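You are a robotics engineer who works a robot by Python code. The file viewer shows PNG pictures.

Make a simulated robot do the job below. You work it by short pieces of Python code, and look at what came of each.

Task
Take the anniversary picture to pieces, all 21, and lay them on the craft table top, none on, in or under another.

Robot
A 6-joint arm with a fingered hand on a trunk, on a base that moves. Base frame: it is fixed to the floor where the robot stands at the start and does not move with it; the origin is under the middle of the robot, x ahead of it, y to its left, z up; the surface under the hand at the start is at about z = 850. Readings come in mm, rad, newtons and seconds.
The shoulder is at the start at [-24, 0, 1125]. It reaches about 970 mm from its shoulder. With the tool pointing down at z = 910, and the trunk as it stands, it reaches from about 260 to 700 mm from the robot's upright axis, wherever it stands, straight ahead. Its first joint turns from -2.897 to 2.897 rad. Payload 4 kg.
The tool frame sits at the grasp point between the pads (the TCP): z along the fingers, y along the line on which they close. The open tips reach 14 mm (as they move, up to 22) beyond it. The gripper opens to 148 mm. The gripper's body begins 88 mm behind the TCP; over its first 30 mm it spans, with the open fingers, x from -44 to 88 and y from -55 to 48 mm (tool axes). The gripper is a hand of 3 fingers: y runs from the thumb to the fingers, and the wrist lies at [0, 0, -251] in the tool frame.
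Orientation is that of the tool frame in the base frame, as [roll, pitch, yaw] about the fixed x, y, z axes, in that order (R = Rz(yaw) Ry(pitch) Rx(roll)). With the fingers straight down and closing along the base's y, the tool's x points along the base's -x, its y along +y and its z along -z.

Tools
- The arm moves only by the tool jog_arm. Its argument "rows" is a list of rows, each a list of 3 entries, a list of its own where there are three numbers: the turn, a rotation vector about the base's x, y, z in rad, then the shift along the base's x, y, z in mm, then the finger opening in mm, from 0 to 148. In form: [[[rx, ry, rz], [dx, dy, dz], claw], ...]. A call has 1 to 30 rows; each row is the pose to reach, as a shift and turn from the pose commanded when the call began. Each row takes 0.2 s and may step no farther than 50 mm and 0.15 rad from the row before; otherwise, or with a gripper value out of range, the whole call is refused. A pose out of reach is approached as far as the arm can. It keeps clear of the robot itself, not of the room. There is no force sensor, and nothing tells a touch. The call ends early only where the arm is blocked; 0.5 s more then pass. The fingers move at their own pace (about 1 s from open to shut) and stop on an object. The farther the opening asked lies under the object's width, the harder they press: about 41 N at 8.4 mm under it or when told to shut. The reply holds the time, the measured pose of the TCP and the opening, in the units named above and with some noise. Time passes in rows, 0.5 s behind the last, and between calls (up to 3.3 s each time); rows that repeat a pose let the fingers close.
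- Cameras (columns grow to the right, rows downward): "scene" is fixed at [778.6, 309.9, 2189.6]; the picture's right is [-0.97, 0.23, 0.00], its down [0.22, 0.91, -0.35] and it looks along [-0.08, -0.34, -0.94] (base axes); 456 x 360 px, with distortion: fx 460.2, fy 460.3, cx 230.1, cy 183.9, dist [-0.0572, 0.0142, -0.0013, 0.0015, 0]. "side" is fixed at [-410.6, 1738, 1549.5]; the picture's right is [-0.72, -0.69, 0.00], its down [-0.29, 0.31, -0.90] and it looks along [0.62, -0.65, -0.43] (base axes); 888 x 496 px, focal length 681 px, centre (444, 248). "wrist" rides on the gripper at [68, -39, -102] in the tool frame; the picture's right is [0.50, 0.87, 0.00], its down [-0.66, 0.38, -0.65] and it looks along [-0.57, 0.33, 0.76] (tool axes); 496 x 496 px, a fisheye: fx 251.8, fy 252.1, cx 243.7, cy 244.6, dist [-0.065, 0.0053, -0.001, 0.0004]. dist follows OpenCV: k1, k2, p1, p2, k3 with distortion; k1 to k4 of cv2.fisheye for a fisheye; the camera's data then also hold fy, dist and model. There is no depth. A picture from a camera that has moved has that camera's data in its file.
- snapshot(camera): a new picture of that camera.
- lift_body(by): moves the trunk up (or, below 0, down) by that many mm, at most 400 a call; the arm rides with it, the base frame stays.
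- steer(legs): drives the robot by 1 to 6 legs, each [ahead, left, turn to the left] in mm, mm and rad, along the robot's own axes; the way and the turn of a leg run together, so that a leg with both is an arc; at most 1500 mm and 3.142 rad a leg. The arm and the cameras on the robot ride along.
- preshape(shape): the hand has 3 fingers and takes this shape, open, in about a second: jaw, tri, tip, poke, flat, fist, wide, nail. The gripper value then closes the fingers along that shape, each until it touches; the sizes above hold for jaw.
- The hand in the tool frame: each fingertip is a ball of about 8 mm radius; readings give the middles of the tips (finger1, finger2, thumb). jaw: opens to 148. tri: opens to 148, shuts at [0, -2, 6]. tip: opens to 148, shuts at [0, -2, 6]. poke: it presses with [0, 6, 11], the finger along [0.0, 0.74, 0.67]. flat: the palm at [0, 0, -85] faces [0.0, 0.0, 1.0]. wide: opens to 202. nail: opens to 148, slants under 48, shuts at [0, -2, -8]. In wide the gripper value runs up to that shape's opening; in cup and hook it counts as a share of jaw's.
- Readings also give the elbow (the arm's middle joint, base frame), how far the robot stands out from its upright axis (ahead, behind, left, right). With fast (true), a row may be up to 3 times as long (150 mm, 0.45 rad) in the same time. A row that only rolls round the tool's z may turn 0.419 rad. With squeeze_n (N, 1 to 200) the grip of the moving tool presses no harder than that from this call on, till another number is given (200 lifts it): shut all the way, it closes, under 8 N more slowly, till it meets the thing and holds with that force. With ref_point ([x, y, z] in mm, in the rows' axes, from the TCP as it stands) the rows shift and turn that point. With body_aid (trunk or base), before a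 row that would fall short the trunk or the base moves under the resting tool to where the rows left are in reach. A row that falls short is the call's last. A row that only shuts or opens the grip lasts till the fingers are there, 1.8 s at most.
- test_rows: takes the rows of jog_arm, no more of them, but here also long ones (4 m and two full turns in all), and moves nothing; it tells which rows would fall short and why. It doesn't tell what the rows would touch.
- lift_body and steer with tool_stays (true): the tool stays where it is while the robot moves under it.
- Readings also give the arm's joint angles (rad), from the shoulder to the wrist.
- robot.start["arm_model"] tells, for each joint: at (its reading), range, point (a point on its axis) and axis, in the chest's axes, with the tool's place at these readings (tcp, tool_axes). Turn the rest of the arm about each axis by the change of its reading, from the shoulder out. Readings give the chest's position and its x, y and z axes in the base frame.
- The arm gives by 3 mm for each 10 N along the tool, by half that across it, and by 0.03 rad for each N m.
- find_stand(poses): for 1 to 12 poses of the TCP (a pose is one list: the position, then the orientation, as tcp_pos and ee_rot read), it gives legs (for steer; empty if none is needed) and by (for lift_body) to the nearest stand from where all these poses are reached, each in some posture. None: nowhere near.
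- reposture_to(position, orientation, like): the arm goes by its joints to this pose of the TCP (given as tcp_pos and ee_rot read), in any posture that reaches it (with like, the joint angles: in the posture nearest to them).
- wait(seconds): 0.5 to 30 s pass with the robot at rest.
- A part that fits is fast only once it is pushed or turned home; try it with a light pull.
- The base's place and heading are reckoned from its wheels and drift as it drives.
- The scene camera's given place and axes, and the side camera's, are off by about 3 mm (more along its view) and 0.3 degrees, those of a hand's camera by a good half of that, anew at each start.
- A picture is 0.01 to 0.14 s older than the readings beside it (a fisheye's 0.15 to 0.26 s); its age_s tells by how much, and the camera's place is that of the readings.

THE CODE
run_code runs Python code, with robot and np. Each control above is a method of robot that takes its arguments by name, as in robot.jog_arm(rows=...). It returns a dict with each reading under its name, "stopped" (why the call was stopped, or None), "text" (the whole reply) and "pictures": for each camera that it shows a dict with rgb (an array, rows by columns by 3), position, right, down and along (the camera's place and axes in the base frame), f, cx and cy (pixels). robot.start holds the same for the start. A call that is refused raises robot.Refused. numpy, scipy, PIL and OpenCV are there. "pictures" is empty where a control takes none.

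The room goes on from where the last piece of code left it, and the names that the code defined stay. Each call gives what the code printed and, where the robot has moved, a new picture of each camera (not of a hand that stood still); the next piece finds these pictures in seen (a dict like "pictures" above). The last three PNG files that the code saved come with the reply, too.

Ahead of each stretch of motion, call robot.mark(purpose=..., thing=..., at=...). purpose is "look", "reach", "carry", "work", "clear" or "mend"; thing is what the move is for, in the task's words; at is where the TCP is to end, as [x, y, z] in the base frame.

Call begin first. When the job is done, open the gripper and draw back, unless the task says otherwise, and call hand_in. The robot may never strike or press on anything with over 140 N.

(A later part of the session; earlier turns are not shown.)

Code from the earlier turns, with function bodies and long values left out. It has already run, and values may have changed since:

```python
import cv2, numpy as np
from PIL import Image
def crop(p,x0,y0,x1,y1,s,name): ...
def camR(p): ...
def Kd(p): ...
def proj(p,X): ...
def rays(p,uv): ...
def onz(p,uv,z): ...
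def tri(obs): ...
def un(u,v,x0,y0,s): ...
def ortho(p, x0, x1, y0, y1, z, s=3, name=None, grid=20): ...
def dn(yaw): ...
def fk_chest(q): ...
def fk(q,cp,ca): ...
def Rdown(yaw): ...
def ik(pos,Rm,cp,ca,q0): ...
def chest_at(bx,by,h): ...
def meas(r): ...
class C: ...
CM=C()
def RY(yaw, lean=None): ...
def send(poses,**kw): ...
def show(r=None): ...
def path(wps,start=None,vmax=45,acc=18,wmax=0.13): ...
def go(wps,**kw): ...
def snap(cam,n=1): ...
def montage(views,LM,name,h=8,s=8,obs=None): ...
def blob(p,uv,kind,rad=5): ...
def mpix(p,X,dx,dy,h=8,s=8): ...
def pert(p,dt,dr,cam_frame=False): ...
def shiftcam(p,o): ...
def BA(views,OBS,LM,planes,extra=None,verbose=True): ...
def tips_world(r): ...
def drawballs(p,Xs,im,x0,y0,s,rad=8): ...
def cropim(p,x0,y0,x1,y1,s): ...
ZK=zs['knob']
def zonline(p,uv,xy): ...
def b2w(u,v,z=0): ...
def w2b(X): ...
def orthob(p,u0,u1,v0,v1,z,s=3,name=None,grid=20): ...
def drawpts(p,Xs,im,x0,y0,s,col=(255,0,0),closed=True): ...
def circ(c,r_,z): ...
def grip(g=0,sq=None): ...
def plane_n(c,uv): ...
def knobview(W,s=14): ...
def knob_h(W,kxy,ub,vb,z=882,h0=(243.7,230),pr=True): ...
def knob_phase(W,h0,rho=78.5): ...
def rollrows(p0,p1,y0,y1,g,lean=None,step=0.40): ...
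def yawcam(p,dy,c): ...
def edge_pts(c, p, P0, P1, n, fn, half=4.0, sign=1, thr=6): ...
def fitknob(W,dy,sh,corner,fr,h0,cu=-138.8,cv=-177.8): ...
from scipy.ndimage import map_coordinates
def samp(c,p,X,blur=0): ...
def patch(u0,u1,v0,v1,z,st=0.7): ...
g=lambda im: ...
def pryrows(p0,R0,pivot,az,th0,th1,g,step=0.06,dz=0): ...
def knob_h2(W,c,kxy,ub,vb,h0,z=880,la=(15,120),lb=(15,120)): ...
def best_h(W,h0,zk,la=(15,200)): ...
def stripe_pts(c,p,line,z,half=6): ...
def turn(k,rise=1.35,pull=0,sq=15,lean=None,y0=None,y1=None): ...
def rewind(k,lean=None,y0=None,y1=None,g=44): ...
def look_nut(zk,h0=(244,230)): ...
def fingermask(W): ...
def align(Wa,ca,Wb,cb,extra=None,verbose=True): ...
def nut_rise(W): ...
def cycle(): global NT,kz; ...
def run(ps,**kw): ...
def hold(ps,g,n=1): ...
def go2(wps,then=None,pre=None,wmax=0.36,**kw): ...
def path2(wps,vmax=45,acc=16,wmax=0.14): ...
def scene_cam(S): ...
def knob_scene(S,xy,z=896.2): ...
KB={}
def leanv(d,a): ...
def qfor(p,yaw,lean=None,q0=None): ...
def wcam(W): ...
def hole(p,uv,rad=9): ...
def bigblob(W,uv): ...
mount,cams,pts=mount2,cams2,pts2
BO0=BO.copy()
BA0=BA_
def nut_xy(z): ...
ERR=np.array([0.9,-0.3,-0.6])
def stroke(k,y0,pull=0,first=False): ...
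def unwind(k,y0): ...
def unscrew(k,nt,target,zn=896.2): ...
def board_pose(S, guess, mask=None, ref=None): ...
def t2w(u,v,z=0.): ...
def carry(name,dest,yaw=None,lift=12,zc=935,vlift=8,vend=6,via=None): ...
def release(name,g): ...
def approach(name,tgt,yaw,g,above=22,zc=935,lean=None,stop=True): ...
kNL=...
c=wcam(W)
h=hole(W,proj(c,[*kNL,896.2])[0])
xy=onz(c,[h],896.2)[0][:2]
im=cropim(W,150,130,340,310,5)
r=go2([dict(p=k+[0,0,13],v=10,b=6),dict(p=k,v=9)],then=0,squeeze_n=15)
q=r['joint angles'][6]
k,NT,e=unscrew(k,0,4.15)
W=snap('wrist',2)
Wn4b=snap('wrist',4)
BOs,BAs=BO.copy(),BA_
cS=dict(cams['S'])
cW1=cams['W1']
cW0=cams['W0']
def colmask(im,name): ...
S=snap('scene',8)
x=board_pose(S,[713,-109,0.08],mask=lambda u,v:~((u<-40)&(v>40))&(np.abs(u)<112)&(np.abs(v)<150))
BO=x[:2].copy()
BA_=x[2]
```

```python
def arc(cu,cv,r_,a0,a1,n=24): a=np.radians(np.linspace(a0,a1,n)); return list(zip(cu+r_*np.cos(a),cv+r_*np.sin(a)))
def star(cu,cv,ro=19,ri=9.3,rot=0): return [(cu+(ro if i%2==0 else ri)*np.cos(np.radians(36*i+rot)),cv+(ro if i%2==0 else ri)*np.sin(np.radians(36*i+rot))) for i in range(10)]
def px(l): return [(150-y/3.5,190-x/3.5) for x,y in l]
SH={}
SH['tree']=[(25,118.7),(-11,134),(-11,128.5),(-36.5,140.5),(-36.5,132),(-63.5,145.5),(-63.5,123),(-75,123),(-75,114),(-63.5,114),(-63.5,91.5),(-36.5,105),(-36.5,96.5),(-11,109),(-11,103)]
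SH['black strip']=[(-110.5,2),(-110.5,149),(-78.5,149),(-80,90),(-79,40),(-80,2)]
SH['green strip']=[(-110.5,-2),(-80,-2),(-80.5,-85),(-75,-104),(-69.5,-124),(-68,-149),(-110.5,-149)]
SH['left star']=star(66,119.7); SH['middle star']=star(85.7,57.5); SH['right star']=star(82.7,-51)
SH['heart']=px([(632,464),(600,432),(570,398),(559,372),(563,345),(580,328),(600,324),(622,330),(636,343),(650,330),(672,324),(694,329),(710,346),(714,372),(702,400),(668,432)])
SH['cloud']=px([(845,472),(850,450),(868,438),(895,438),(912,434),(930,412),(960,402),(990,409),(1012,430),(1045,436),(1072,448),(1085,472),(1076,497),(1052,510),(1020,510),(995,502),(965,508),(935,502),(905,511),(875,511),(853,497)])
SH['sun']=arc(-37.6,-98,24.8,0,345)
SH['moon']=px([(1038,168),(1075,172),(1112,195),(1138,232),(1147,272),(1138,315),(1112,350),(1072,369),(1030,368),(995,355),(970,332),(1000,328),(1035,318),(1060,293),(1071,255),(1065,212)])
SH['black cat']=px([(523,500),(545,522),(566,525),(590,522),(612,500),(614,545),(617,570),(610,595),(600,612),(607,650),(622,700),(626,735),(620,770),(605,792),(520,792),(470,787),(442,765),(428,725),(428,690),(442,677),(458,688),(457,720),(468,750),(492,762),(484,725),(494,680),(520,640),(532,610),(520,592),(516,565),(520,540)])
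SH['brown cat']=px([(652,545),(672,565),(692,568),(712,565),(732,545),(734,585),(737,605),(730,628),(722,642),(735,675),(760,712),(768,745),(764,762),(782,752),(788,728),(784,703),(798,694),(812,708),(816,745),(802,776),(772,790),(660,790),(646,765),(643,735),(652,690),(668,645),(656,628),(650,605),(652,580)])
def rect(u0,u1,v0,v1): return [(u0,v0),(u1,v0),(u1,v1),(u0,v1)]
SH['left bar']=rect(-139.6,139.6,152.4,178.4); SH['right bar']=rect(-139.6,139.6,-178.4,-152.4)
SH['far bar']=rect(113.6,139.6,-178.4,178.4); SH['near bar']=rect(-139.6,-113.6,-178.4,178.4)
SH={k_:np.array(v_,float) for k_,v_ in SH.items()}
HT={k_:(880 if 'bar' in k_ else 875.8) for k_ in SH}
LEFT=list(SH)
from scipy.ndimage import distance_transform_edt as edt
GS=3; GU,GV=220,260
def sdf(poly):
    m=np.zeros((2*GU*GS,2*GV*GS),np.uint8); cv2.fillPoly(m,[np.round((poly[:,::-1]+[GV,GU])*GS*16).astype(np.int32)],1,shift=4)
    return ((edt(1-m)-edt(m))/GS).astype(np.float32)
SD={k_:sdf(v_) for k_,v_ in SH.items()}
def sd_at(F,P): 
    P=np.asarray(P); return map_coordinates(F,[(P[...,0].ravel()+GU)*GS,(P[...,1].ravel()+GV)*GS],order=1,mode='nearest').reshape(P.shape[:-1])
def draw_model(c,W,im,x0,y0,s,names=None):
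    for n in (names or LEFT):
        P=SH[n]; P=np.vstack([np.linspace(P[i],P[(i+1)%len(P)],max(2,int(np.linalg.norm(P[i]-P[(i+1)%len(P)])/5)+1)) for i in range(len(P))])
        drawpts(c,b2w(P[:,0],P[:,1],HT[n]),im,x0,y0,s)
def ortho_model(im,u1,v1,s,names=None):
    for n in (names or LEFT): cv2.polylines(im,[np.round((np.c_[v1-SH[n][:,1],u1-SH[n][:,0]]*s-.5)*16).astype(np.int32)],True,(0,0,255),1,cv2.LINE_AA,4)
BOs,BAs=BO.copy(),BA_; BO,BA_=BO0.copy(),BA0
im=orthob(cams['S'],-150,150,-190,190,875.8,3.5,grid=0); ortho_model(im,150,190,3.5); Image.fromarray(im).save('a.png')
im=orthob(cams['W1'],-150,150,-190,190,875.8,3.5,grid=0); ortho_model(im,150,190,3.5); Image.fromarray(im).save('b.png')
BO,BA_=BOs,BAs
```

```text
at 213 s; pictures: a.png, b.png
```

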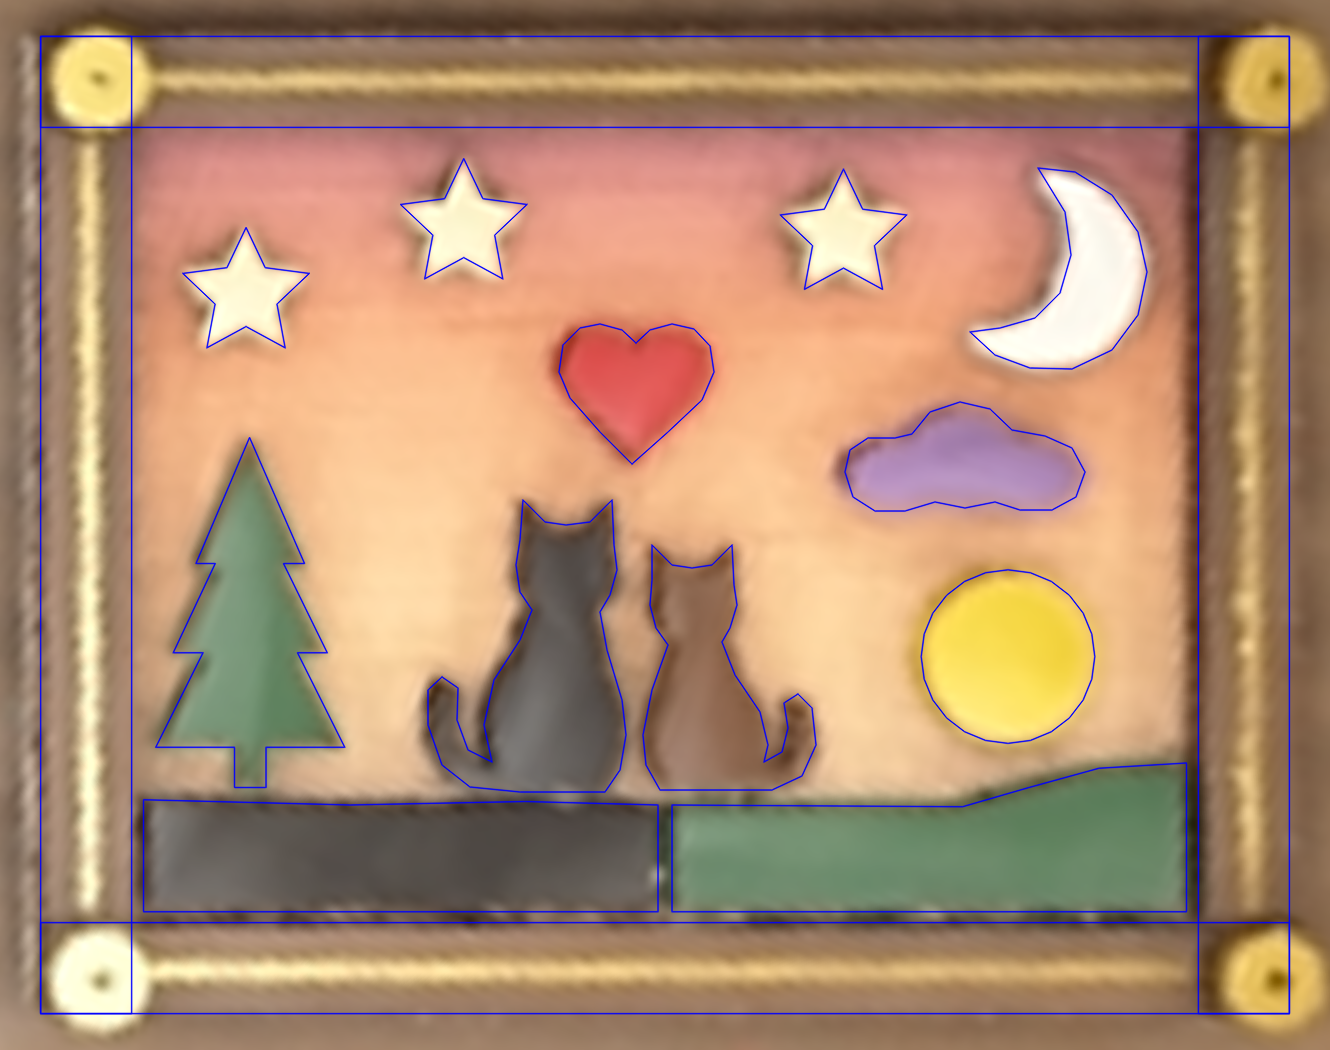

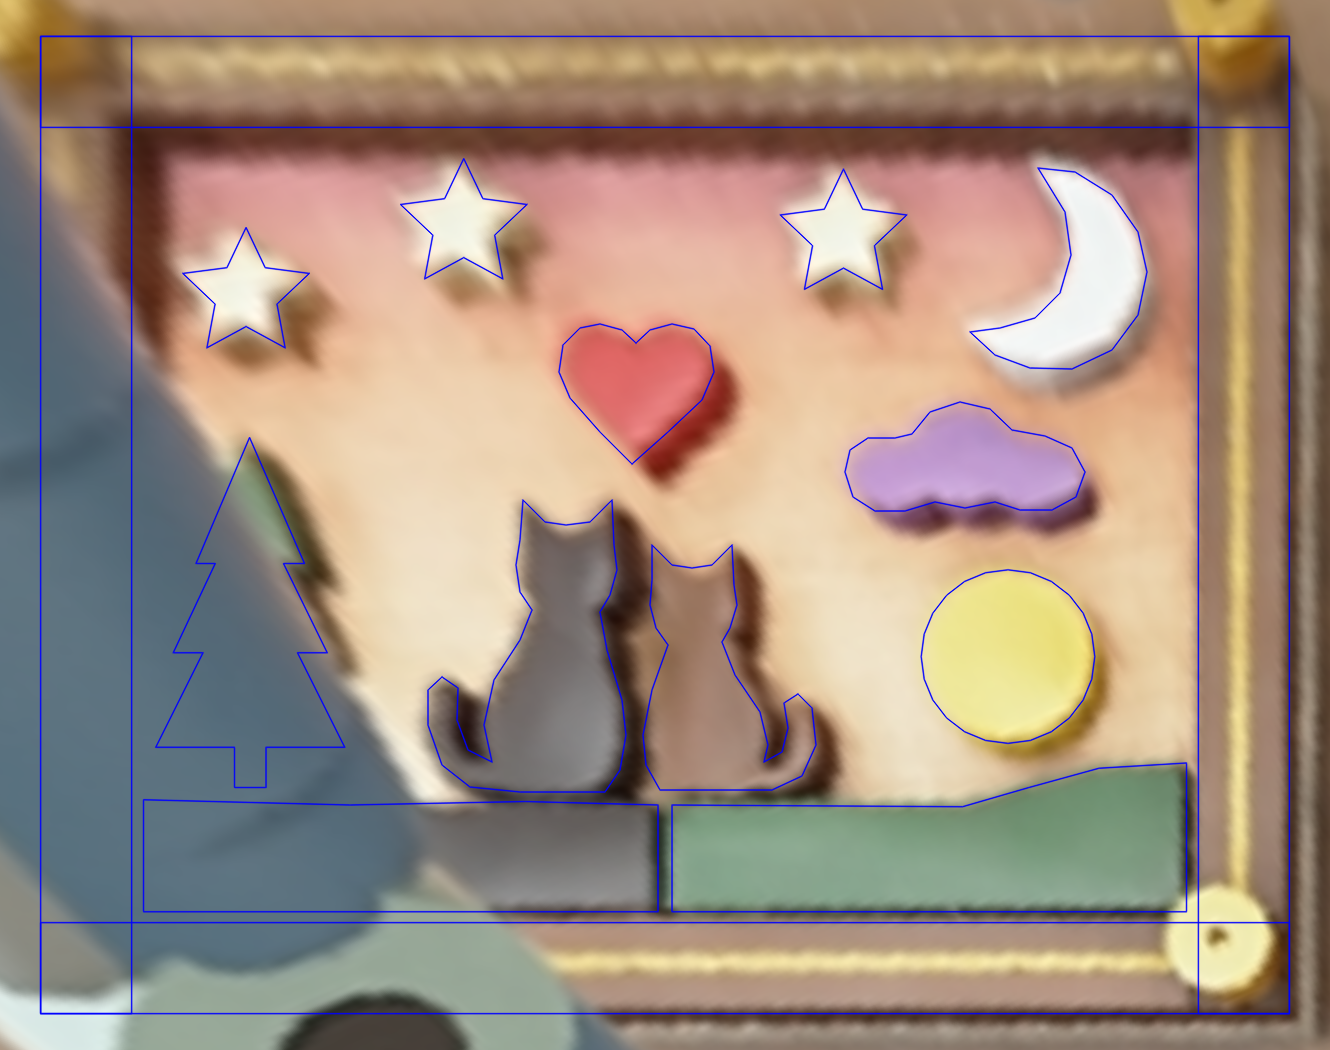

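```python
def centroid(P):
    M=cv2.moments(P.astype(np.float32)); return np.array([M['m10'],M['m01']])/M['m00']
STUD=np.array([[a*126.6,b*165.4] for a in(1,-1) for b in(1,-1)])
def contacts(name,Cs,phis,rb=8.0):
    F=SD[name]; A=phis[:,None]+np.radians([0,120,240]); E=np.stack([np.cos(A),np.sin(A)],-1)
    rs=np.arange(75,5,-0.5); P=Cs[:,None,None,:]+E[:,:,None,:]*rs[None,None,:,None]
    D_=sd_at(F,P)<=rb; hit=D_.any(-1)&~D_[...,0]; rc=rs[np.argmax(D_,-1)]
    Pc=Cs[:,None,:]+E*rc[...,None]; h=1.2
    G=np.stack([sd_at(F,Pc+[h,0])-sd_at(F,Pc-[h,0]),sd_at(F,Pc+[0,h])-sd_at(F,Pc-[0,h])],-1)
    ang=np.degrees(np.arccos(np.clip((G*E).sum(-1)/np.maximum(np.linalg.norm(G,axis=-1),1e-6),-1,1)))
    return rc,ang,hit.all(1),E,G
def clearance(Cs,E,rc,ro,obst,zc):
    cl=np.full(rc.shape,99.)
    for o in obst:
        for t in (0,0.5,1):
            rr=rc+(ro[:,None]-rc)*t
            for d_ in (0,3,6,9,12):
                R_=8.5+min(d_,6)/6; dz=zc+d_-HT[o]
                if dz>=R_: continue
                rh=R_ if dz<=0 else np.sqrt(R_**2-dz**2)
                cl=np.minimum(cl,sd_at(SD[o],Cs[:,None,:]+E*(rr+d_)[...,None])-rh)
    return cl
def plan_grasp(name,obst,zc=873.8,span=16,marg=4,top=3,wc=0.4,c0=None,verbose=True):
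    c=centroid(SH[name]) if c0 is None else np.array(c0,float); g_=np.arange(-span,span+.1,1.0 if span<=16 else 2.0)
    U,V,PH=np.meshgrid(c[0]+g_,c[1]+g_,np.radians(np.arange(0,120,4)),indexing='ij')
    Cs=np.c_[U.ravel(),V.ravel()]; ph=PH.ravel(); rc,ang,ok,E,G=contacts(name,Cs,ph)
    spread=rc.max(1)-rc.min(1); ok&=spread<7
    idx=np.where(ok)[0]; Cs,ph,rc,ang,E,spread=Cs[idx],ph[idx],rc[idx],ang[idx],E[idx],spread[idx]
    ro=rc.max(1)+marg; near=[o for o in obst if o!=name and sd_at(SD[o],c[None])[0]<110]
    cl=clearance(Cs,E,rc,ro,near,zc).min(1)
    wa=ang.max(1); 
    for dd in [(1.5,0),(-1.5,0),(0,1.5),(0,-1.5)]:
        r2,a2,o2,_,_=contacts(name,Cs+dd,ph); wa=np.maximum(wa,np.where(o2,a2.max(1)+np.maximum(np.abs(r2-rc).max(1)-3,0)*5,90))
    cost=0.5*wa+0.5*ang.max(1)+1.5*spread+wc*np.linalg.norm(Cs-c,axis=1)+8*np.maximum(2.5-cl,0)
    out=[]
    for i in np.argsort(cost):
        if any(np.linalg.norm(Cs[i]-o['c'])<5 and abs((np.degrees(ph[i]-o['phi'])+60)%120-60)<12 for o in out): continue
        out.append(dict(name=name,c=Cs[i],phi=ph[i],rc=rc[i],ro=ro[i],cl=cl[i],ang=ang[i],cost=cost[i]))
        if verbose: print(' ',name,'c',Cs[i].round(1),'phi',round(np.degrees(ph[i])),'rc',rc[i],'ang',ang[i].round(),'worst',wa[i].round(),'clear',cl[i].round(1),'cost',cost[i].round(1))
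        if len(out)>=top: break
    return out
rest=[n for n in SH if n not in('left bar','right bar','far bar')]
for n in ['left star','middle star','right star','heart','sun','cloud','moon','tree','black cat','brown cat']: plan_grasp(n,rest,top=2)
```

```text
left star c [ 68.  113.7] phi 48 rc [21.5 21.5 20.5] ang [15. 15.  1.] worst 19.0 clear 3.1 cost 21.0
  left star c [ 61.  123.7] phi 24 rc [21.5 20.5 21.5] ang [16.  1. 17.] worst 17.0 clear 16.3 cost 21.1
  middle star c [91.7 57.5] phi 0 rc [20.5 21.  21. ] ang [ 1. 15. 15.] worst 15.0 clear 8.5 cost 18.3
  middle star c [87.7 63.5] phi 72 rc [20.5 21.5 21.5] ang [ 0. 15. 15.] worst 18.0 clear 17.9 cost 20.6
  right star c [ 77.7 -54. ] phi 96 rc [21.  21.  21.5] ang [15.  3. 16.] worst 21.0 clear 6.1 cost 21.3
  right star c [ 77.7 -47. ] phi 24 rc [21.5 20.5 22. ] ang [16.  1. 14.] worst 18.0 clear 6.4 cost 21.8
  heart c [38.   8.3] phi 0 rc [24.5 23.5 23.5] ang [ 1. 12. 18.] worst 24.0 clear 5.3 cost 23.4
  heart c [41.  12.3] phi 116 rc [22.5 28.  22.5] ang [11. 11. 13.] worst 16.0 clear 9.7 cost 24.5
  sun c [-37.6 -98. ] phi 28 rc [32.5 32.5 32.5] ang [1. 1. 1.] worst 6.0 clear -2.8 cost 45.8
  sun c [-35.6 -97. ] phi 40 rc [30.5 34.  33. ] ang [3. 3. 0.] worst 9.0 clear -5.9 cost 79.2
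  cloud c [ 23.  -95.3] phi 32 rc [23.  28.5 29. ] ang [25. 17. 25.] worst 32.0 clear 0.1 cost 61.5
  cloud c [ 18.  -96.3] phi 28 rc [28.  24.5 31. ] ang [22. 22. 17.] worst 29.0 clear -2.2 cost 77.2
  moon c [  72.7 -111. ] phi 8 rc [37.5 37.5 34.5] ang [2. 5. 8.] worst 10.0 clear 2.4 cost 17.3
  moon c [  63.7 -126. ] phi 64 rc [21.5 22.5 22.5] ang [10. 23. 20.] worst 23.0 clear 6.4 cost 27.5
  tree c [-37.6 127.5] phi 16 rc [38.5 37.  37.5] ang [51. 40. 41.] worst 52.0 clear 3.5 cost 57.8
  tree c [-18.6 113.5] phi 104 rc [32.  32.5 32.5] ang [38.  1. 52.] worst 52.0 clear 7.7 cost 58.4
  black cat c [-37.5  28.3] phi 92 rc [42.5 42.  45. ] ang [52. 35. 54.] worst 62.0 clear -7.7 cost 146.6
  black cat c [-37.5  37.3] phi 108 rc [40.  44.5 46.5] ang [18. 31. 16.] worst 31.0 clear -12.7 cost 165.1
  brown cat c [-45. -17.] phi 12 rc [41.5 40.  35. ] ang [ 5. 20. 25.] worst 28.0 clear -9.6 cost 135.3
  brown cat c [-40. -15.] phi 12 rc [36.5 38.5 36.5] ang [15. 34. 28.] worst 38.0 clear -13.8 cost 172.8
at 213 s; pictures: none, as the robot has not moved
```

```python
def evalg(name,c,phi,obst,zc,marg=4):
    Cs=np.array([c],float); rc,ang,ok,E,G=contacts(name,Cs,np.radians([phi])); ro=rc.max(1)+marg
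    cl=clearance(Cs,E,rc,ro,[o for o in obst if o!=name],zc)
    print(name,c,phi,'rc',rc[0],'ang',ang[0].round(),'clear',cl[0].round(1))
    return dict(name=name,c=Cs[0],phi=np.radians(phi),rc=rc[0],ro=ro[0],cl=cl[0].min())
shapes=[n for n in SH if 'bar' not in n]
for u0 in (0,8,15,20): evalg('left bar',(u0,172.4),30,shapes,876)
for u0 in (0,-8,8): evalg('right bar',(u0,-172.4),90,shapes,876)
evalg('far bar',(133.6,0),60,shapes,876); evalg('far bar',(119.6,0),0,shapes,876)
o=['black strip','green strip','black cat','brown cat']
evalg('black strip',(-102.5,85),0,o,873.8); evalg('black strip',(-102.5,78),0,o,873.8);evalg('green strip',(-102.5,-76),0,o,873.8)
print('sun with moon, cloud gone'); plan_grasp('sun',o+['near bar'],top=2)
print('cloud, moon gone'); plan_grasp('cloud',o+['sun'],top=3)
print('cloud, sun gone'); plan_grasp('cloud',o,top=3)
print('tree'); plan_grasp('tree',o,top=3,span=24); plan_grasp('tree',[],top=2,span=24)
print('cats'); plan_grasp('black cat',['brown cat'],top=3,span=24); plan_grasp('brown cat',['black cat'],top=3,span=24); plan_grasp('black cat',[],top=2,span=24); plan_grasp('brown cat',[],top=2,span=24);
```

```text
left bar (0, 172.4) 30 rc [27.5 27.5 28. ] ang [60. 60.  0.] clear [52.8 38.6 -2.6]
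left bar (8, 172.4) 30 rc [27.5 27.5 28. ] ang [60. 60.  0.] clear [49.8 41.3  0.5]
left bar (15, 172.4) 30 rc [27.5 27.5 28. ] ang [60. 60.  0.] clear [47.9 43.7  3.3]
left bar (20, 172.4) 30 rc [27.5 27.5 28. ] ang [60. 60.  0.] clear [47.1 44.1  5.2]
right bar (0, -172.4) 90 rc [28.  27.5 27.5] ang [ 0. 60. 60.] clear [11.6 47.2 53.8]
right bar (-8, -172.4) 90 rc [28.  27.5 27.5] ang [ 0. 60. 60.] clear [15.  42.1 57.7]
right bar (8, -172.4) 90 rc [28.  27.5 27.5] ang [ 0. 60. 60.] clear [ 8.7 52.9 49.9]
far bar (133.6, 0) 60 rc [28.  27.5 28. ] ang [60.  0. 60.] clear [45.5 26.1 44.7]
far bar (119.6, 0) 0 rc [28.  27.5 27.5] ang [ 0. 60. 60.] clear [59.   3.8  4.5]
black strip (-102.5, 85) 0 rc [30.5 31.5 31.5] ang [ 1. 60. 60.] clear [ 9.1 60.9 34.6]
black strip (-102.5, 78) 0 rc [30.5 31.5 31.5] ang [ 0. 60. 60.] clear [ 2.3 56.2 33.9]
green strip (-102.5, -76) 0 rc [30.  31.5 31.5] ang [ 0. 60. 60.] clear [24.1 35.4 70.9]
sun with moon, cloud gone
  sun c [-37.6 -98. ] phi 8 rc [32.5 32.5 32.5] ang [1. 1. 0.] worst 4.0 clear 6.4 cost 2.5
  sun c [-35.6 -97. ] phi 20 rc [30.  33.5 33.5] ang [1. 3. 4.] worst 6.0 clear 2.7 cost 11.1
cloud, moon gone
  cloud c [ 16.  -99.3] phi 16 rc [26.5 25.5 27.5] ang [30. 34.  7.] worst 34.0 clear 2.8 cost 42.8
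  cloud c [ 19.  -95.3] phi 24 rc [26.  26.  32.5] ang [25. 26. 11.] worst 33.0 clear 1.8 cost 48.6
  cloud c [ 14.  -85.3] phi 0 rc [28.5 33.5 33.5] ang [ 4. 34. 35.] worst 46.0 clear 4.6 cost 48.9
cloud, sun gone
  cloud c [ 21.  -95.3] phi 36 rc [26. 26. 29.] ang [20. 21. 21.] worst 26.0 clear 44.0 cost 32.2
  cloud c [ 20.  -75.3] phi 92 rc [31.  26.5 25.5] ang [16. 20. 15.] worst 22.0 clear 20.1 cost 33.8
  cloud c [ 21.  -73.3] phi 80 rc [27. 25. 27.] ang [25. 31. 28.] worst 35.0 clear 29.0 cost 41.2
tree
  tree c [-18.6 124.5] phi 16 rc [31.  31.5 33. ] ang [50.  6. 41.] worst 51.0 clear 14.5 cost 59.7
  tree c [-18.6 112.5] phi 104 rc [33.5 31.5 31. ] ang [37.  7. 48.] worst 52.0 clear 6.0 cost 59.8
  tree c [-36.6 128.5] phi 20 rc [33.5 38.  36.5] ang [46. 33. 23.] worst 48.0 clear 2.2 cost 60.1
  tree c [-48.6 118.5] phi 60 rc [33. 34. 33.] ang [4. 0. 4.] worst 10.0 clear 99.0 cost 14.5
  tree c [-40.6 122.5] phi 40 rc [28.5 32.5 34. ] ang [23. 20.  0.] worst 25.0 clear 99.0 cost 36.0
cats
  black cat c [-40.5  31.3] phi 88 rc [39.5 45.  46. ] ang [47. 27. 58.] worst 58.0 clear -3.2 cost 114.8
  black cat c [-46.5  31.3] phi 88 rc [44.  40.5 47. ] ang [13. 11. 50.] worst 52.0 clear -7.0 cost 138.7
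  black cat c [-54.5  39.3] phi 60 rc [34.  29.5 36. ] ang [19.  0. 14.] worst 29.0 clear -10.9 cost 146.3
  brown cat c [-56. -19.] phi 56 rc [33.  27.5 28. ] ang [15.  4. 19.] worst 22.0 clear -8.2 cost 118.2
  brown cat c [-44. -17.] phi 12 rc [40.5 40.  35. ] ang [ 4. 26. 23.] worst 30.0 clear -9.9 cost 138.3
  brown cat c [-54. -13.] phi 52 rc [27.5 29.5 32. ] ang [19.  8. 31.] worst 44.0 clear -10.9 cost 153.4
  black cat c [-54.5  31.3] phi 52 rc [28.5 30.  27.5] ang [5. 8. 4.] worst 8.0 clear 99.0 cost 16.6
  black cat c [-56.5  33.3] phi 40 rc [29.  29.5 29.5] ang [13. 16.  3.] worst 20.0 clear 99.0 cost 24.5
  brown cat c [-58. -11.] phi 72 rc [24.5 26.  24. ] ang [ 6. 12.  8.] worst 12.0 clear 99.0 cost 19.1
  brown cat c [-56. -19.] phi 56 rc [33.  27.5 28. ] ang [15.  4. 19.] worst 22.0 clear 99.0 cost 32.9
at 213 s; pictures: none, as the robot has not moved
```

```python
def fric_angle(P,N):
    # P,N: (n,3,2) contact points and inward normals; least friction angle that balances three pushing fingers
    g_=np.arange(-60,61,3.); X=np.stack(np.meshgrid(g_,g_),-1).reshape(-1,2); far=np.radians(np.arange(0,360,6)); 
    X=np.vstack([X]+[R_*np.c_[np.cos(far),np.sin(far)] for R_ in (90,140,250,600)])
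    out=[]
    for p_,n_ in zip(P,N):
        D_=(X+p_.mean(0))[:,None,:]-p_[None]; D_/=np.linalg.norm(D_,axis=-1,keepdims=True)+1e-9
        cs=(D_*n_).sum(-1); D_=D_*np.sign(cs)[...,None]; a=np.degrees(np.arccos(np.clip(np.abs(cs),0,1))).max(1)
        cr=lambda a_,b_:a_[:,0]*b_[:,1]-a_[:,1]*b_[:,0]
        w=np.stack([cr(D_[:,1],D_[:,2]),cr(D_[:,2],D_[:,0]),cr(D_[:,0],D_[:,1])],1); w=w/(w.sum(1,keepdims=True)+1e-12)
        ok=w.min(1)>0.12; out.append(a[ok].min() if ok.any() else 90)
    return np.array(out)
def plan2(name,obst,zc=873.8,span=34,marg=4,top=4,maxspread=40,ws=0.6):
    c=centroid(SH[name]); g_=np.arange(-span,span+.1,2.0)
    U,V,PH=np.meshgrid(c[0]+g_,c[1]+g_,np.radians(np.arange(0,120,4)),indexing='ij')
    Cs=np.c_[U.ravel(),V.ravel()]; ph=PH.ravel(); rc,ang,ok,E,G=contacts(name,Cs,ph)
    spread=rc.max(1)-rc.min(1); ok&=(spread<maxspread)&(ang.max(1)<63)&(rc.min(1)>13)
    i=np.where(ok)[0]; Cs,ph,rc,ang,E,G,spread=[a[i] for a in (Cs,ph,rc,ang,E,G,spread)]
    ro=rc.max(1)+marg; cl=np.full(len(Cs),99.)
    for t in (0,0.25):
        cl=np.minimum(cl,clearance(Cs,E,rc+(ro[:,None]-rc)*t,ro,[o for o in obst if o!=name],zc).min(1))
    i=np.where(cl>0.5)[0]; Cs,ph,rc,ang,E,G,spread,ro,cl=[a[i] for a in (Cs,ph,rc,ang,E,G,spread,ro,cl)]
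    def fa(Cs,ph):
        rc,ang,ok,E,G=contacts(name,Cs,ph); N=-G/np.maximum(np.linalg.norm(G,axis=-1,keepdims=True),1e-6)
        return np.where(ok,fric_angle(Cs[:,None,:]+E*rc[...,None]+8*N,N),90),rc
    f0,_=fa(Cs,ph); i=np.argsort(f0+ws*spread)[:400]; Cs,ph,rc,ang,spread,ro,cl,f0=[a[i] for a in (Cs,ph,rc,ang,spread,ro,cl,f0)]
    wf=f0.copy()
    for dd in [(1.5,0),(-1.5,0),(0,1.5),(0,-1.5)]:
        f,r2=fa(Cs+dd,ph); wf=np.maximum(wf,f+np.maximum(np.abs(r2-rc).max(1)-4,0)*3)
    cost=0.5*f0+0.5*wf+ws*spread+0.15*ang.max(1)+6*np.maximum(2.5-cl,0); out=[]
    for i in np.argsort(cost):
        if any(np.linalg.norm(Cs[i]-o['c'])<7 and abs((np.degrees(ph[i]-o['phi'])+60)%120-60)<14 for o in out): continue
        out.append(dict(name=name,c=Cs[i],phi=ph[i],rc=rc[i],ro=ro[i],cl=cl[i],ang=ang[i],cost=cost[i]))
        print(' ',name,'c',Cs[i].round(1),'phi',round(np.degrees(ph[i])),'rc',rc[i],'ang',ang[i].round(),'fric',f0[i].round(),wf[i].round(),'clear',cl[i].round(1),'cost',cost[i].round(1))
        if len(out)>=top: break
    return out
def drawg(gs,names,name,s=3):
    tiles=[]
    for G_ in gs:
        c=G_['c']; im=np.full((int(150*s),int(150*s),3),240,np.uint8); T=lambda P:np.round(np.c_[c[1]+75-P[:,1],c[0]+75-P[:,0]]*s).astype(np.int32)
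        for n in names: cv2.fillPoly(im,[T(SH[n])],(200,120,60) if n==G_['name'] else (150,150,150))
        for j in range(3):
            e=np.array([np.cos(G_['phi']+j*2*np.pi/3),np.sin(G_['phi']+j*2*np.pi/3)])
            for r_,col in ((G_['rc'][j],(0,0,255)),(G_['ro'],(0,160,0))): cv2.circle(im,tuple(int(a) for a in T((c+e*r_)[None])[0]),int(8*s),col,1)
        im[:,-1]=0; tiles.append(im)
    while len(tiles)%3: tiles.append(np.zeros_like(tiles[0]))
    Image.fromarray(np.vstack([np.hstack(tiles[i:i+3]) for i in range(0,len(tiles),3)])).save(name)
a=plan2('black cat',['brown cat'],top=3); b=plan2('brown cat',['black cat'],top=3)
drawg(a+b,['black cat','brown cat'],'a.png')
t=plan2('tree',['black strip','black cat'],top=3,span=28); drawg(t,['tree','black strip','black cat'],'b.png')
```

```text
black cat c [-46.5  39.3] phi 96 rc [36.5 45.  66.5] ang [6. 4. 3.] fric 3.0 7.0 clear 4.8 cost 24.0
  black cat c [-42.5  47.3] phi 100 rc [28.5 53.  54. ] ang [11. 11. 16.] fric 2.0 14.0 clear 5.0 cost 25.9
  black cat c [-54.5  37.3] phi 100 rc [38.  37.5 73. ] ang [ 9. 11.  1.] fric 2.0 6.0 clear 5.0 cost 27.2
  brown cat c [-46. -23.] phi 20 rc [44.5 46.  27. ] ang [18.  2. 22.] fric 4.0 14.0 clear 2.2 cost 25.7
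  brown cat c [-56. -27.] phi 8 rc [58.5 42.  25.5] ang [ 7. 15.  6.] fric 4.0 7.0 clear 2.4 cost 28.4
  brown cat c [-50. -31.] phi 12 rc [53.  48.5 20.5] ang [20. 20. 26.] fric 5.0 10.0 clear 3.6 cost 30.9
  tree c [ -4.6 116.5] phi 112 rc [26.5 27.  34. ] ang [ 4. 60. 51.] fric 4.0 9.0 clear 11.5 cost 20.0
  tree c [ -4.6 120.5] phi 8 rc [34.  28.  26.5] ang [50. 63.  4.] fric 4.0 9.0 clear 18.6 cost 20.5
  tree c [-32.6 128.5] phi 20 rc [31.5 38.5 39.5] ang [47. 59. 13.] fric 4.0 12.0 clear 4.2 cost 21.4
at 213 s; pictures: a.png, b.png
```

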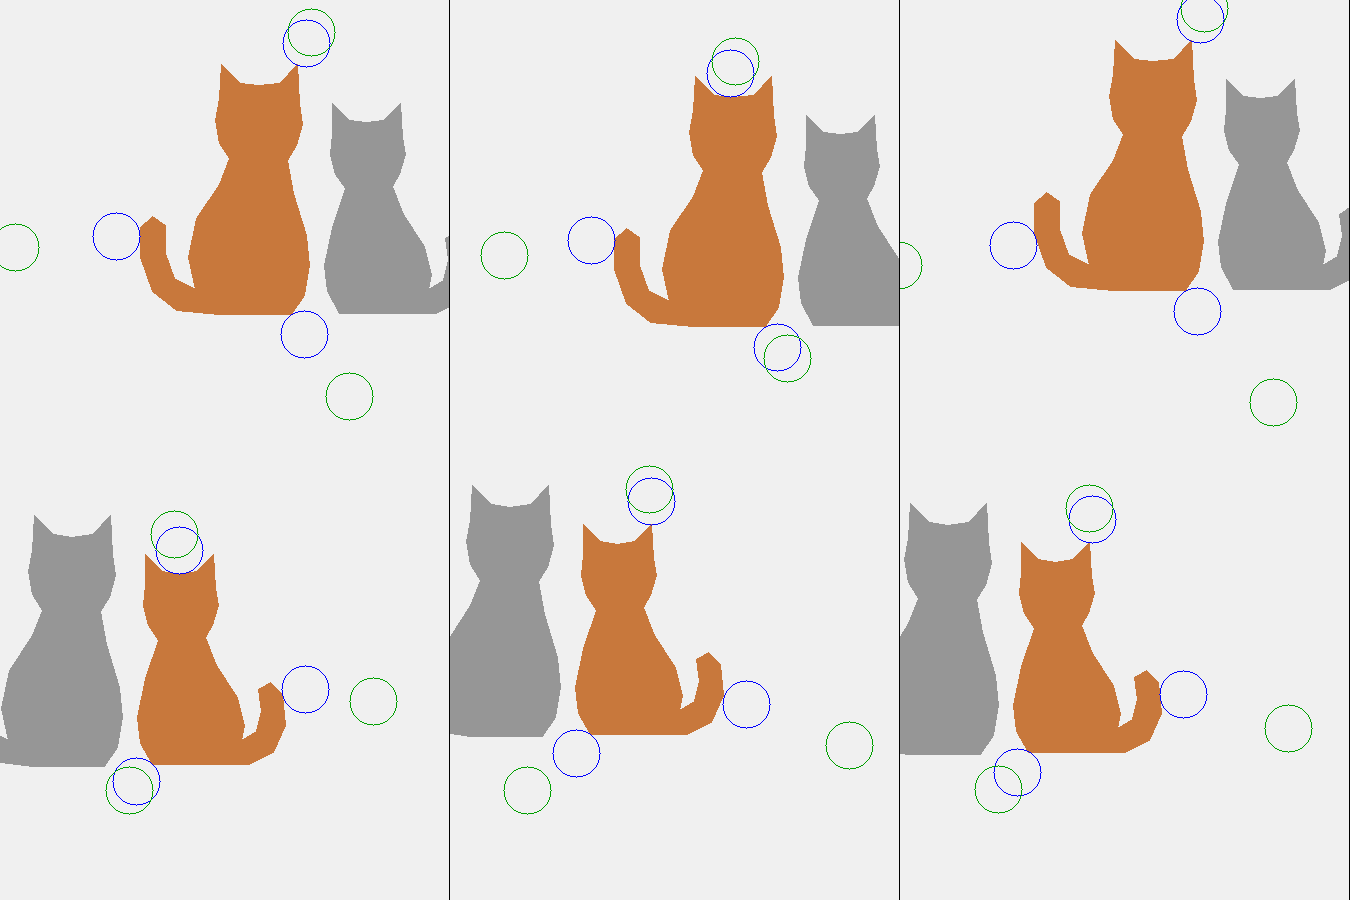

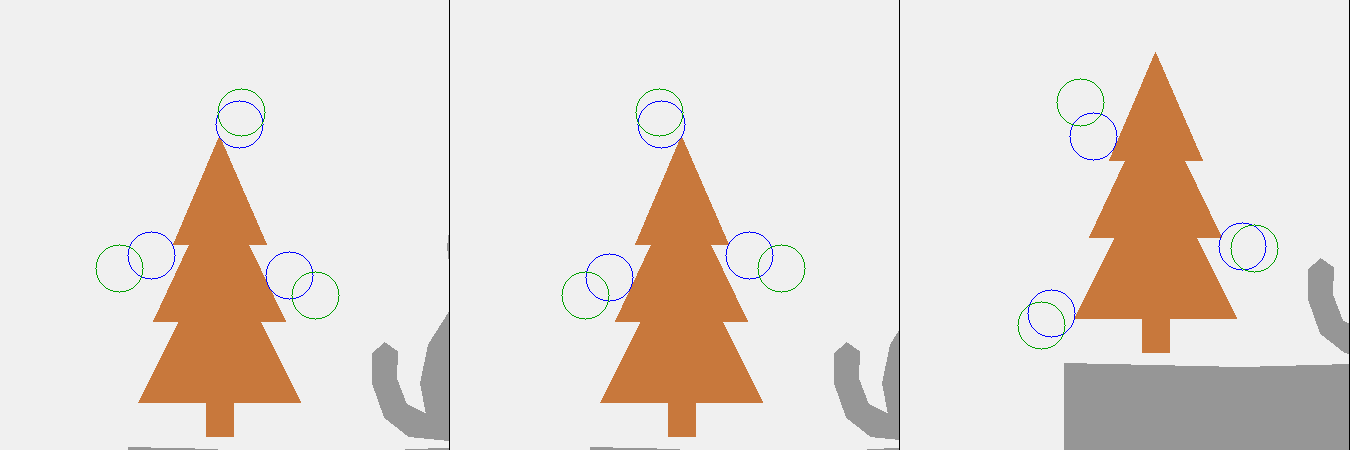

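```python
def edge_samples(name,step=1.5):
    P=SH[name]; out=[];nn=[]
    for i in range(len(P)):
        a,b=P[i],P[(i+1)%len(P)]; L_=np.linalg.norm(b-a); 
        if L_<1e-6: continue
        t=(b-a)/L_; m=max(1,int(L_/step))
        for j in range(m): out.append(a+(b-a)*(j+.5)/m); nn.append([-t[1],t[0]])
    return np.array(out),np.array(nn)
def handmask(W):
    im=cv2.GaussianBlur(W['rgb'].astype(np.float32),(0,0),1); R_,G_,B_=im[...,0],im[...,1],im[...,2]
    m=(((B_>R_+14)&(G_>R_+6))|((G_>R_+6)&(B_>R_-2)&(G_>135)&(B_>G_-22))).astype(np.uint8)
    m=cv2.morphologyEx(m,cv2.MORPH_CLOSE,np.ones((15,15),np.uint8))
    cv2.fillPoly(m,[np.array([[65,400],[58,230],[125,225],[150,400]])],1); cv2.fillPoly(m,[np.array([[325,400],[335,240],[425,230],[405,400]])],1); m[372:]=1
    yy,xx=np.mgrid[0:496,0:496]; m[np.hypot(xx-244,yy-245)>250]=1; m[:3]=1; m[:,:3]=1; m[:,-3:]=1
    return cv2.dilate(m,np.ones((5,5),np.uint8))
def refine(W,names,c0,rad=110,rng=5,rots=(0,),c=None,mask=True):
    c=c or wcam(W); hm=handmask(W) if mask else np.zeros(W['rgb'].shape[:2],np.uint8); Ps=[];Ns=[];Z=[]
    for n in names:
        P,N=edge_samples(n); m=np.linalg.norm(P-c0,axis=1)<rad; Ps.append(P[m]); Ns.append(N[m]); Z.append(np.full(m.sum(),HT[n]))
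    P,N,Z=np.vstack(Ps),np.vstack(Ns),np.concatenate(Z)
    uv=np.round(proj(c,b2w(P[:,0],P[:,1],Z))).astype(int); H_,W_=hm.shape; ok=(uv[:,0]>0)&(uv[:,0]<W_)&(uv[:,1]>0)&(uv[:,1]<H_)
    ok[ok]=hm[uv[ok,1],uv[ok,0]]==0; P,N,Z=P[ok],N[ok],Z[ok]
    img={'rgb':np.sqrt(cv2.GaussianBlur(W['rgb'].astype(np.float32),(0,0),0.6))}
    def score(du,dv,a):
        Rm=np.array([[np.cos(a),-np.sin(a)],[np.sin(a),np.cos(a)]]); Q=(P-c0)@Rm.T+c0+[du,dv]; M=N@Rm.T*0.8
        f=lambda Y:np.stack([cv2.remap(img['rgb'][...,k],uv_[:,0][None],uv_[:,1][None],cv2.INTER_LINEAR)[0] for uv_ in [proj(c,b2w(Y[:,0],Y[:,1],Z)).astype(np.float32)] for k in range(3)],1)
        return np.sqrt(np.linalg.norm(f(Q+M)-f(Q-M),axis=1)).mean()
    best=max((score(du,dv,a),du,dv,a) for a in rots for du in np.arange(-rng,rng+.1,1) for dv in np.arange(-rng,rng+.1,1))
    da=(rots[1]-rots[0])/2 if len(rots)>1 else 0
    best=max((score(best[1]+du,best[2]+dv,best[3]+a),best[1]+du,best[2]+dv,best[3]+a) for a in {-da,0,da} for du in np.arange(-.75,.8,.25) for dv in np.arange(-.75,.8,.25))
    return np.array(best[1:3]),best[3],best[0],len(P)
def move_board(c0,dd,a):
    global BO,BA_
    w=b2w(*(c0+dd))[:2]; BA_=BA_+a; c,s=np.cos(BA_),np.sin(BA_); BO=w-np.array([c*c0[0]-s*c0[1],s*c0[0]+c*c0[1]])
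def yaw_for(G_,near):
    y=G_['phi']+BA_-np.radians(30); return y+np.round((near-y)/(2*np.pi/3))*2*np.pi/3
def check(G_,update=True,name='a.png',rots=(-0.015,0,0.015),names=None,rng=5):
    W=snap('wrist',3); c=wcam(W)
    dd,a,s_,n=refine(W,names or LEFT,G_['c'],rots=rots,rng=rng); print('board shift',dd,round(a,3),'score',round(s_,2),n)
    if update: move_board(G_['c'],dd,a)
    u,v=G_['c']; im=orthob(c,u-60,u+60,v-70,v+70,HT[G_['name']],5,grid=0); ortho_model(im,u+60,v+70,5,[G_['name']])
    for j in range(3):
        e=np.array([np.cos(G_['phi']+j*2*np.pi/3),np.sin(G_['phi']+j*2*np.pi/3)])
        for r_,col in ((G_['rc'][j],(255,0,0)),(G_['ro'],(0,200,0))): cv2.circle(im,(int((70-e[1]*r_)*5),int((60-e[0]*r_)*5)),40,col,1,cv2.LINE_AA)
    im2=cropim(W,70,60,420,400,600/340); draw_model(c,W,im2,70,60,600/340)
    Image.fromarray(np.hstack([im,im2[:600]])).save(name)
    return W
r=carry('near left thumb nut',t2w(-245,180,865.3),yaw=1.0); show()
r=release('near left thumb nut',42)
G=evalg('left bar',(15,172.4),30,shapes,876)
ERR=np.array([0.5,-0.6,-0.7])
def target(G_,z): return b2w(*G_['c'],z)-ERR
r=approach('left short frame bar',target(G,882),yaw_for(G,0.1),2*G['ro']-16,above=26); show()
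W=check(G)
```

```text
t 215.6 tcp [457.4  51.2 865.5] err [ 0.6 -0.7  0.2] rot err [-0.003  0.003  0.001] gap 20.2 tips [[16.7, 11.2, 5.7], [-13.2, 9.2, 6.0], [-0.2, -17.8, 5.9]] q [-0.5   0.37  0.    2.38 -0.23  0.28 -1.85] stop None
left bar (15, 172.4) 30 rc [27.5 27.5 28. ] ang [60. 60.  0.] clear [47.9 43.7  3.3]
t 219.4 tcp [708.9  69.3 907.8] err [ 1.   0.2 -0.9] rot err [ 0.005  0.    -0.   ] gap 47.5 tips [[26.8, 16.5, 5.9], [-28.5, 16.2, 5.8], [-0.2, -32.3, 6.4]] q [-0.32  0.67  0.    1.51 -0.05  0.84 -1.33] stop None
board shift [ 1.  -1.5] -0.007 score 1.18 556
at 219 s; pictures: scene, wrist, side, a.png
```

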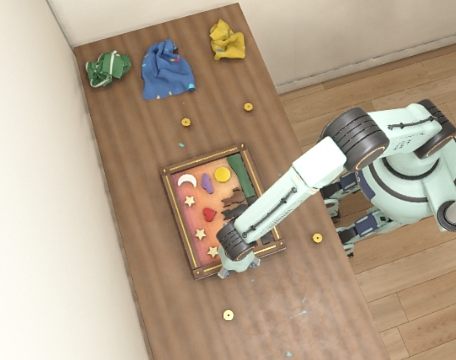

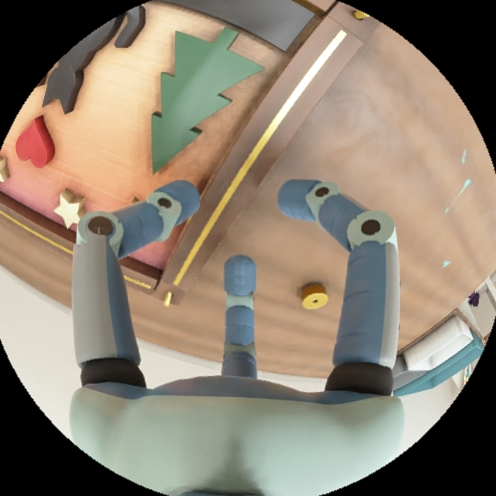

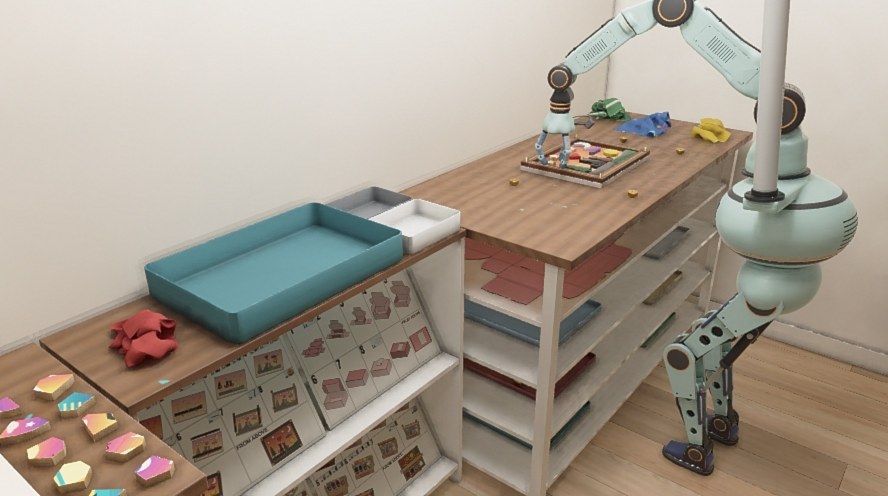

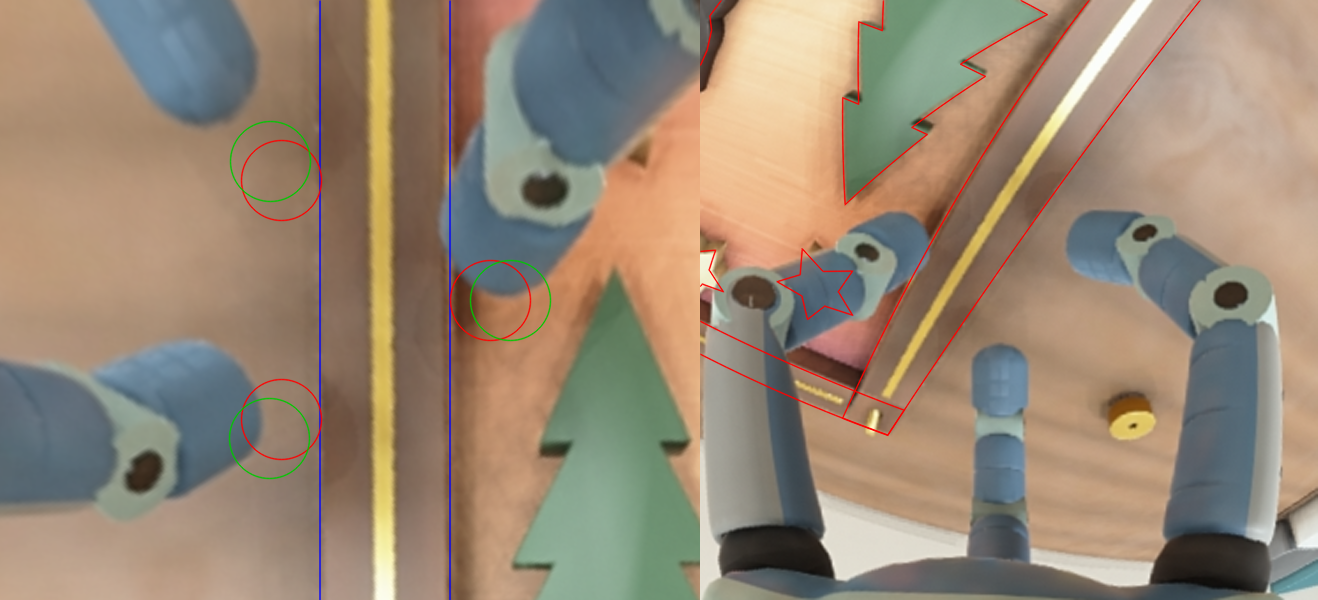

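```python
def descend(G_,z,g=None,sq=15,v=9,off=(0,0)):
    t=b2w(*(G_['c']+off),z)-ERR; g=CM.g if g is None else g
    if abs(g-CM.g)<3: g=CM.g
    mid=np.r_[t[:2],t[2]+0.6*(CM.p[2]-t[2])]
    return go2([dict(p=mid,v=12,b=8,g=g,yaw=yaw_for(G_,CM.yaw)),dict(p=t,v=v)],then=0,squeeze_n=sq)
r=descend(G,882,g=52,off=(0,1.5)); show(); zg=CM.p[2]
robot.mark(purpose='carry',thing='left short frame bar',at=list(t2w(15,242,866.5)))
r=go2([dict(p=CM.p+[0,0,26],v=7)]); show()
W=snap('wrist',2); D=snap('side',6)
Image.fromarray(cropim(W,70,0,420,400,2.2)).save('a.png'); Image.fromarray(cropim(D,505,115,665,195,8)).save('b.png')
```

```text
t 221.6 tcp [709.8  69.  882.1] err [ 0.9 -0.2 -0.6] rot err [ 0.001 -0.001 -0.002] gap 29.1 tips [[17.6, 9.8, 6.2], [-15.2, 9.8, 7.0], [0.7, -30.3, 7.8]] q [-0.32  0.71  0.    1.51 -0.05  0.79 -1.32] stop None
t 222.9 tcp [709.8  69.3 907.1] err [ 0.9  0.1 -1.6] rot err [ 0.003 -0.001 -0.002] gap 20.1 tips [[7.2, 5.9, 2.4], [4.0, -4.8, -1.6], [0.2, -15.4, 1.6]] q [-0.32  0.67  0.    1.51 -0.05  0.84 -1.32] stop None
at 224 s; pictures: scene, wrist, side, a.png, b.png
```

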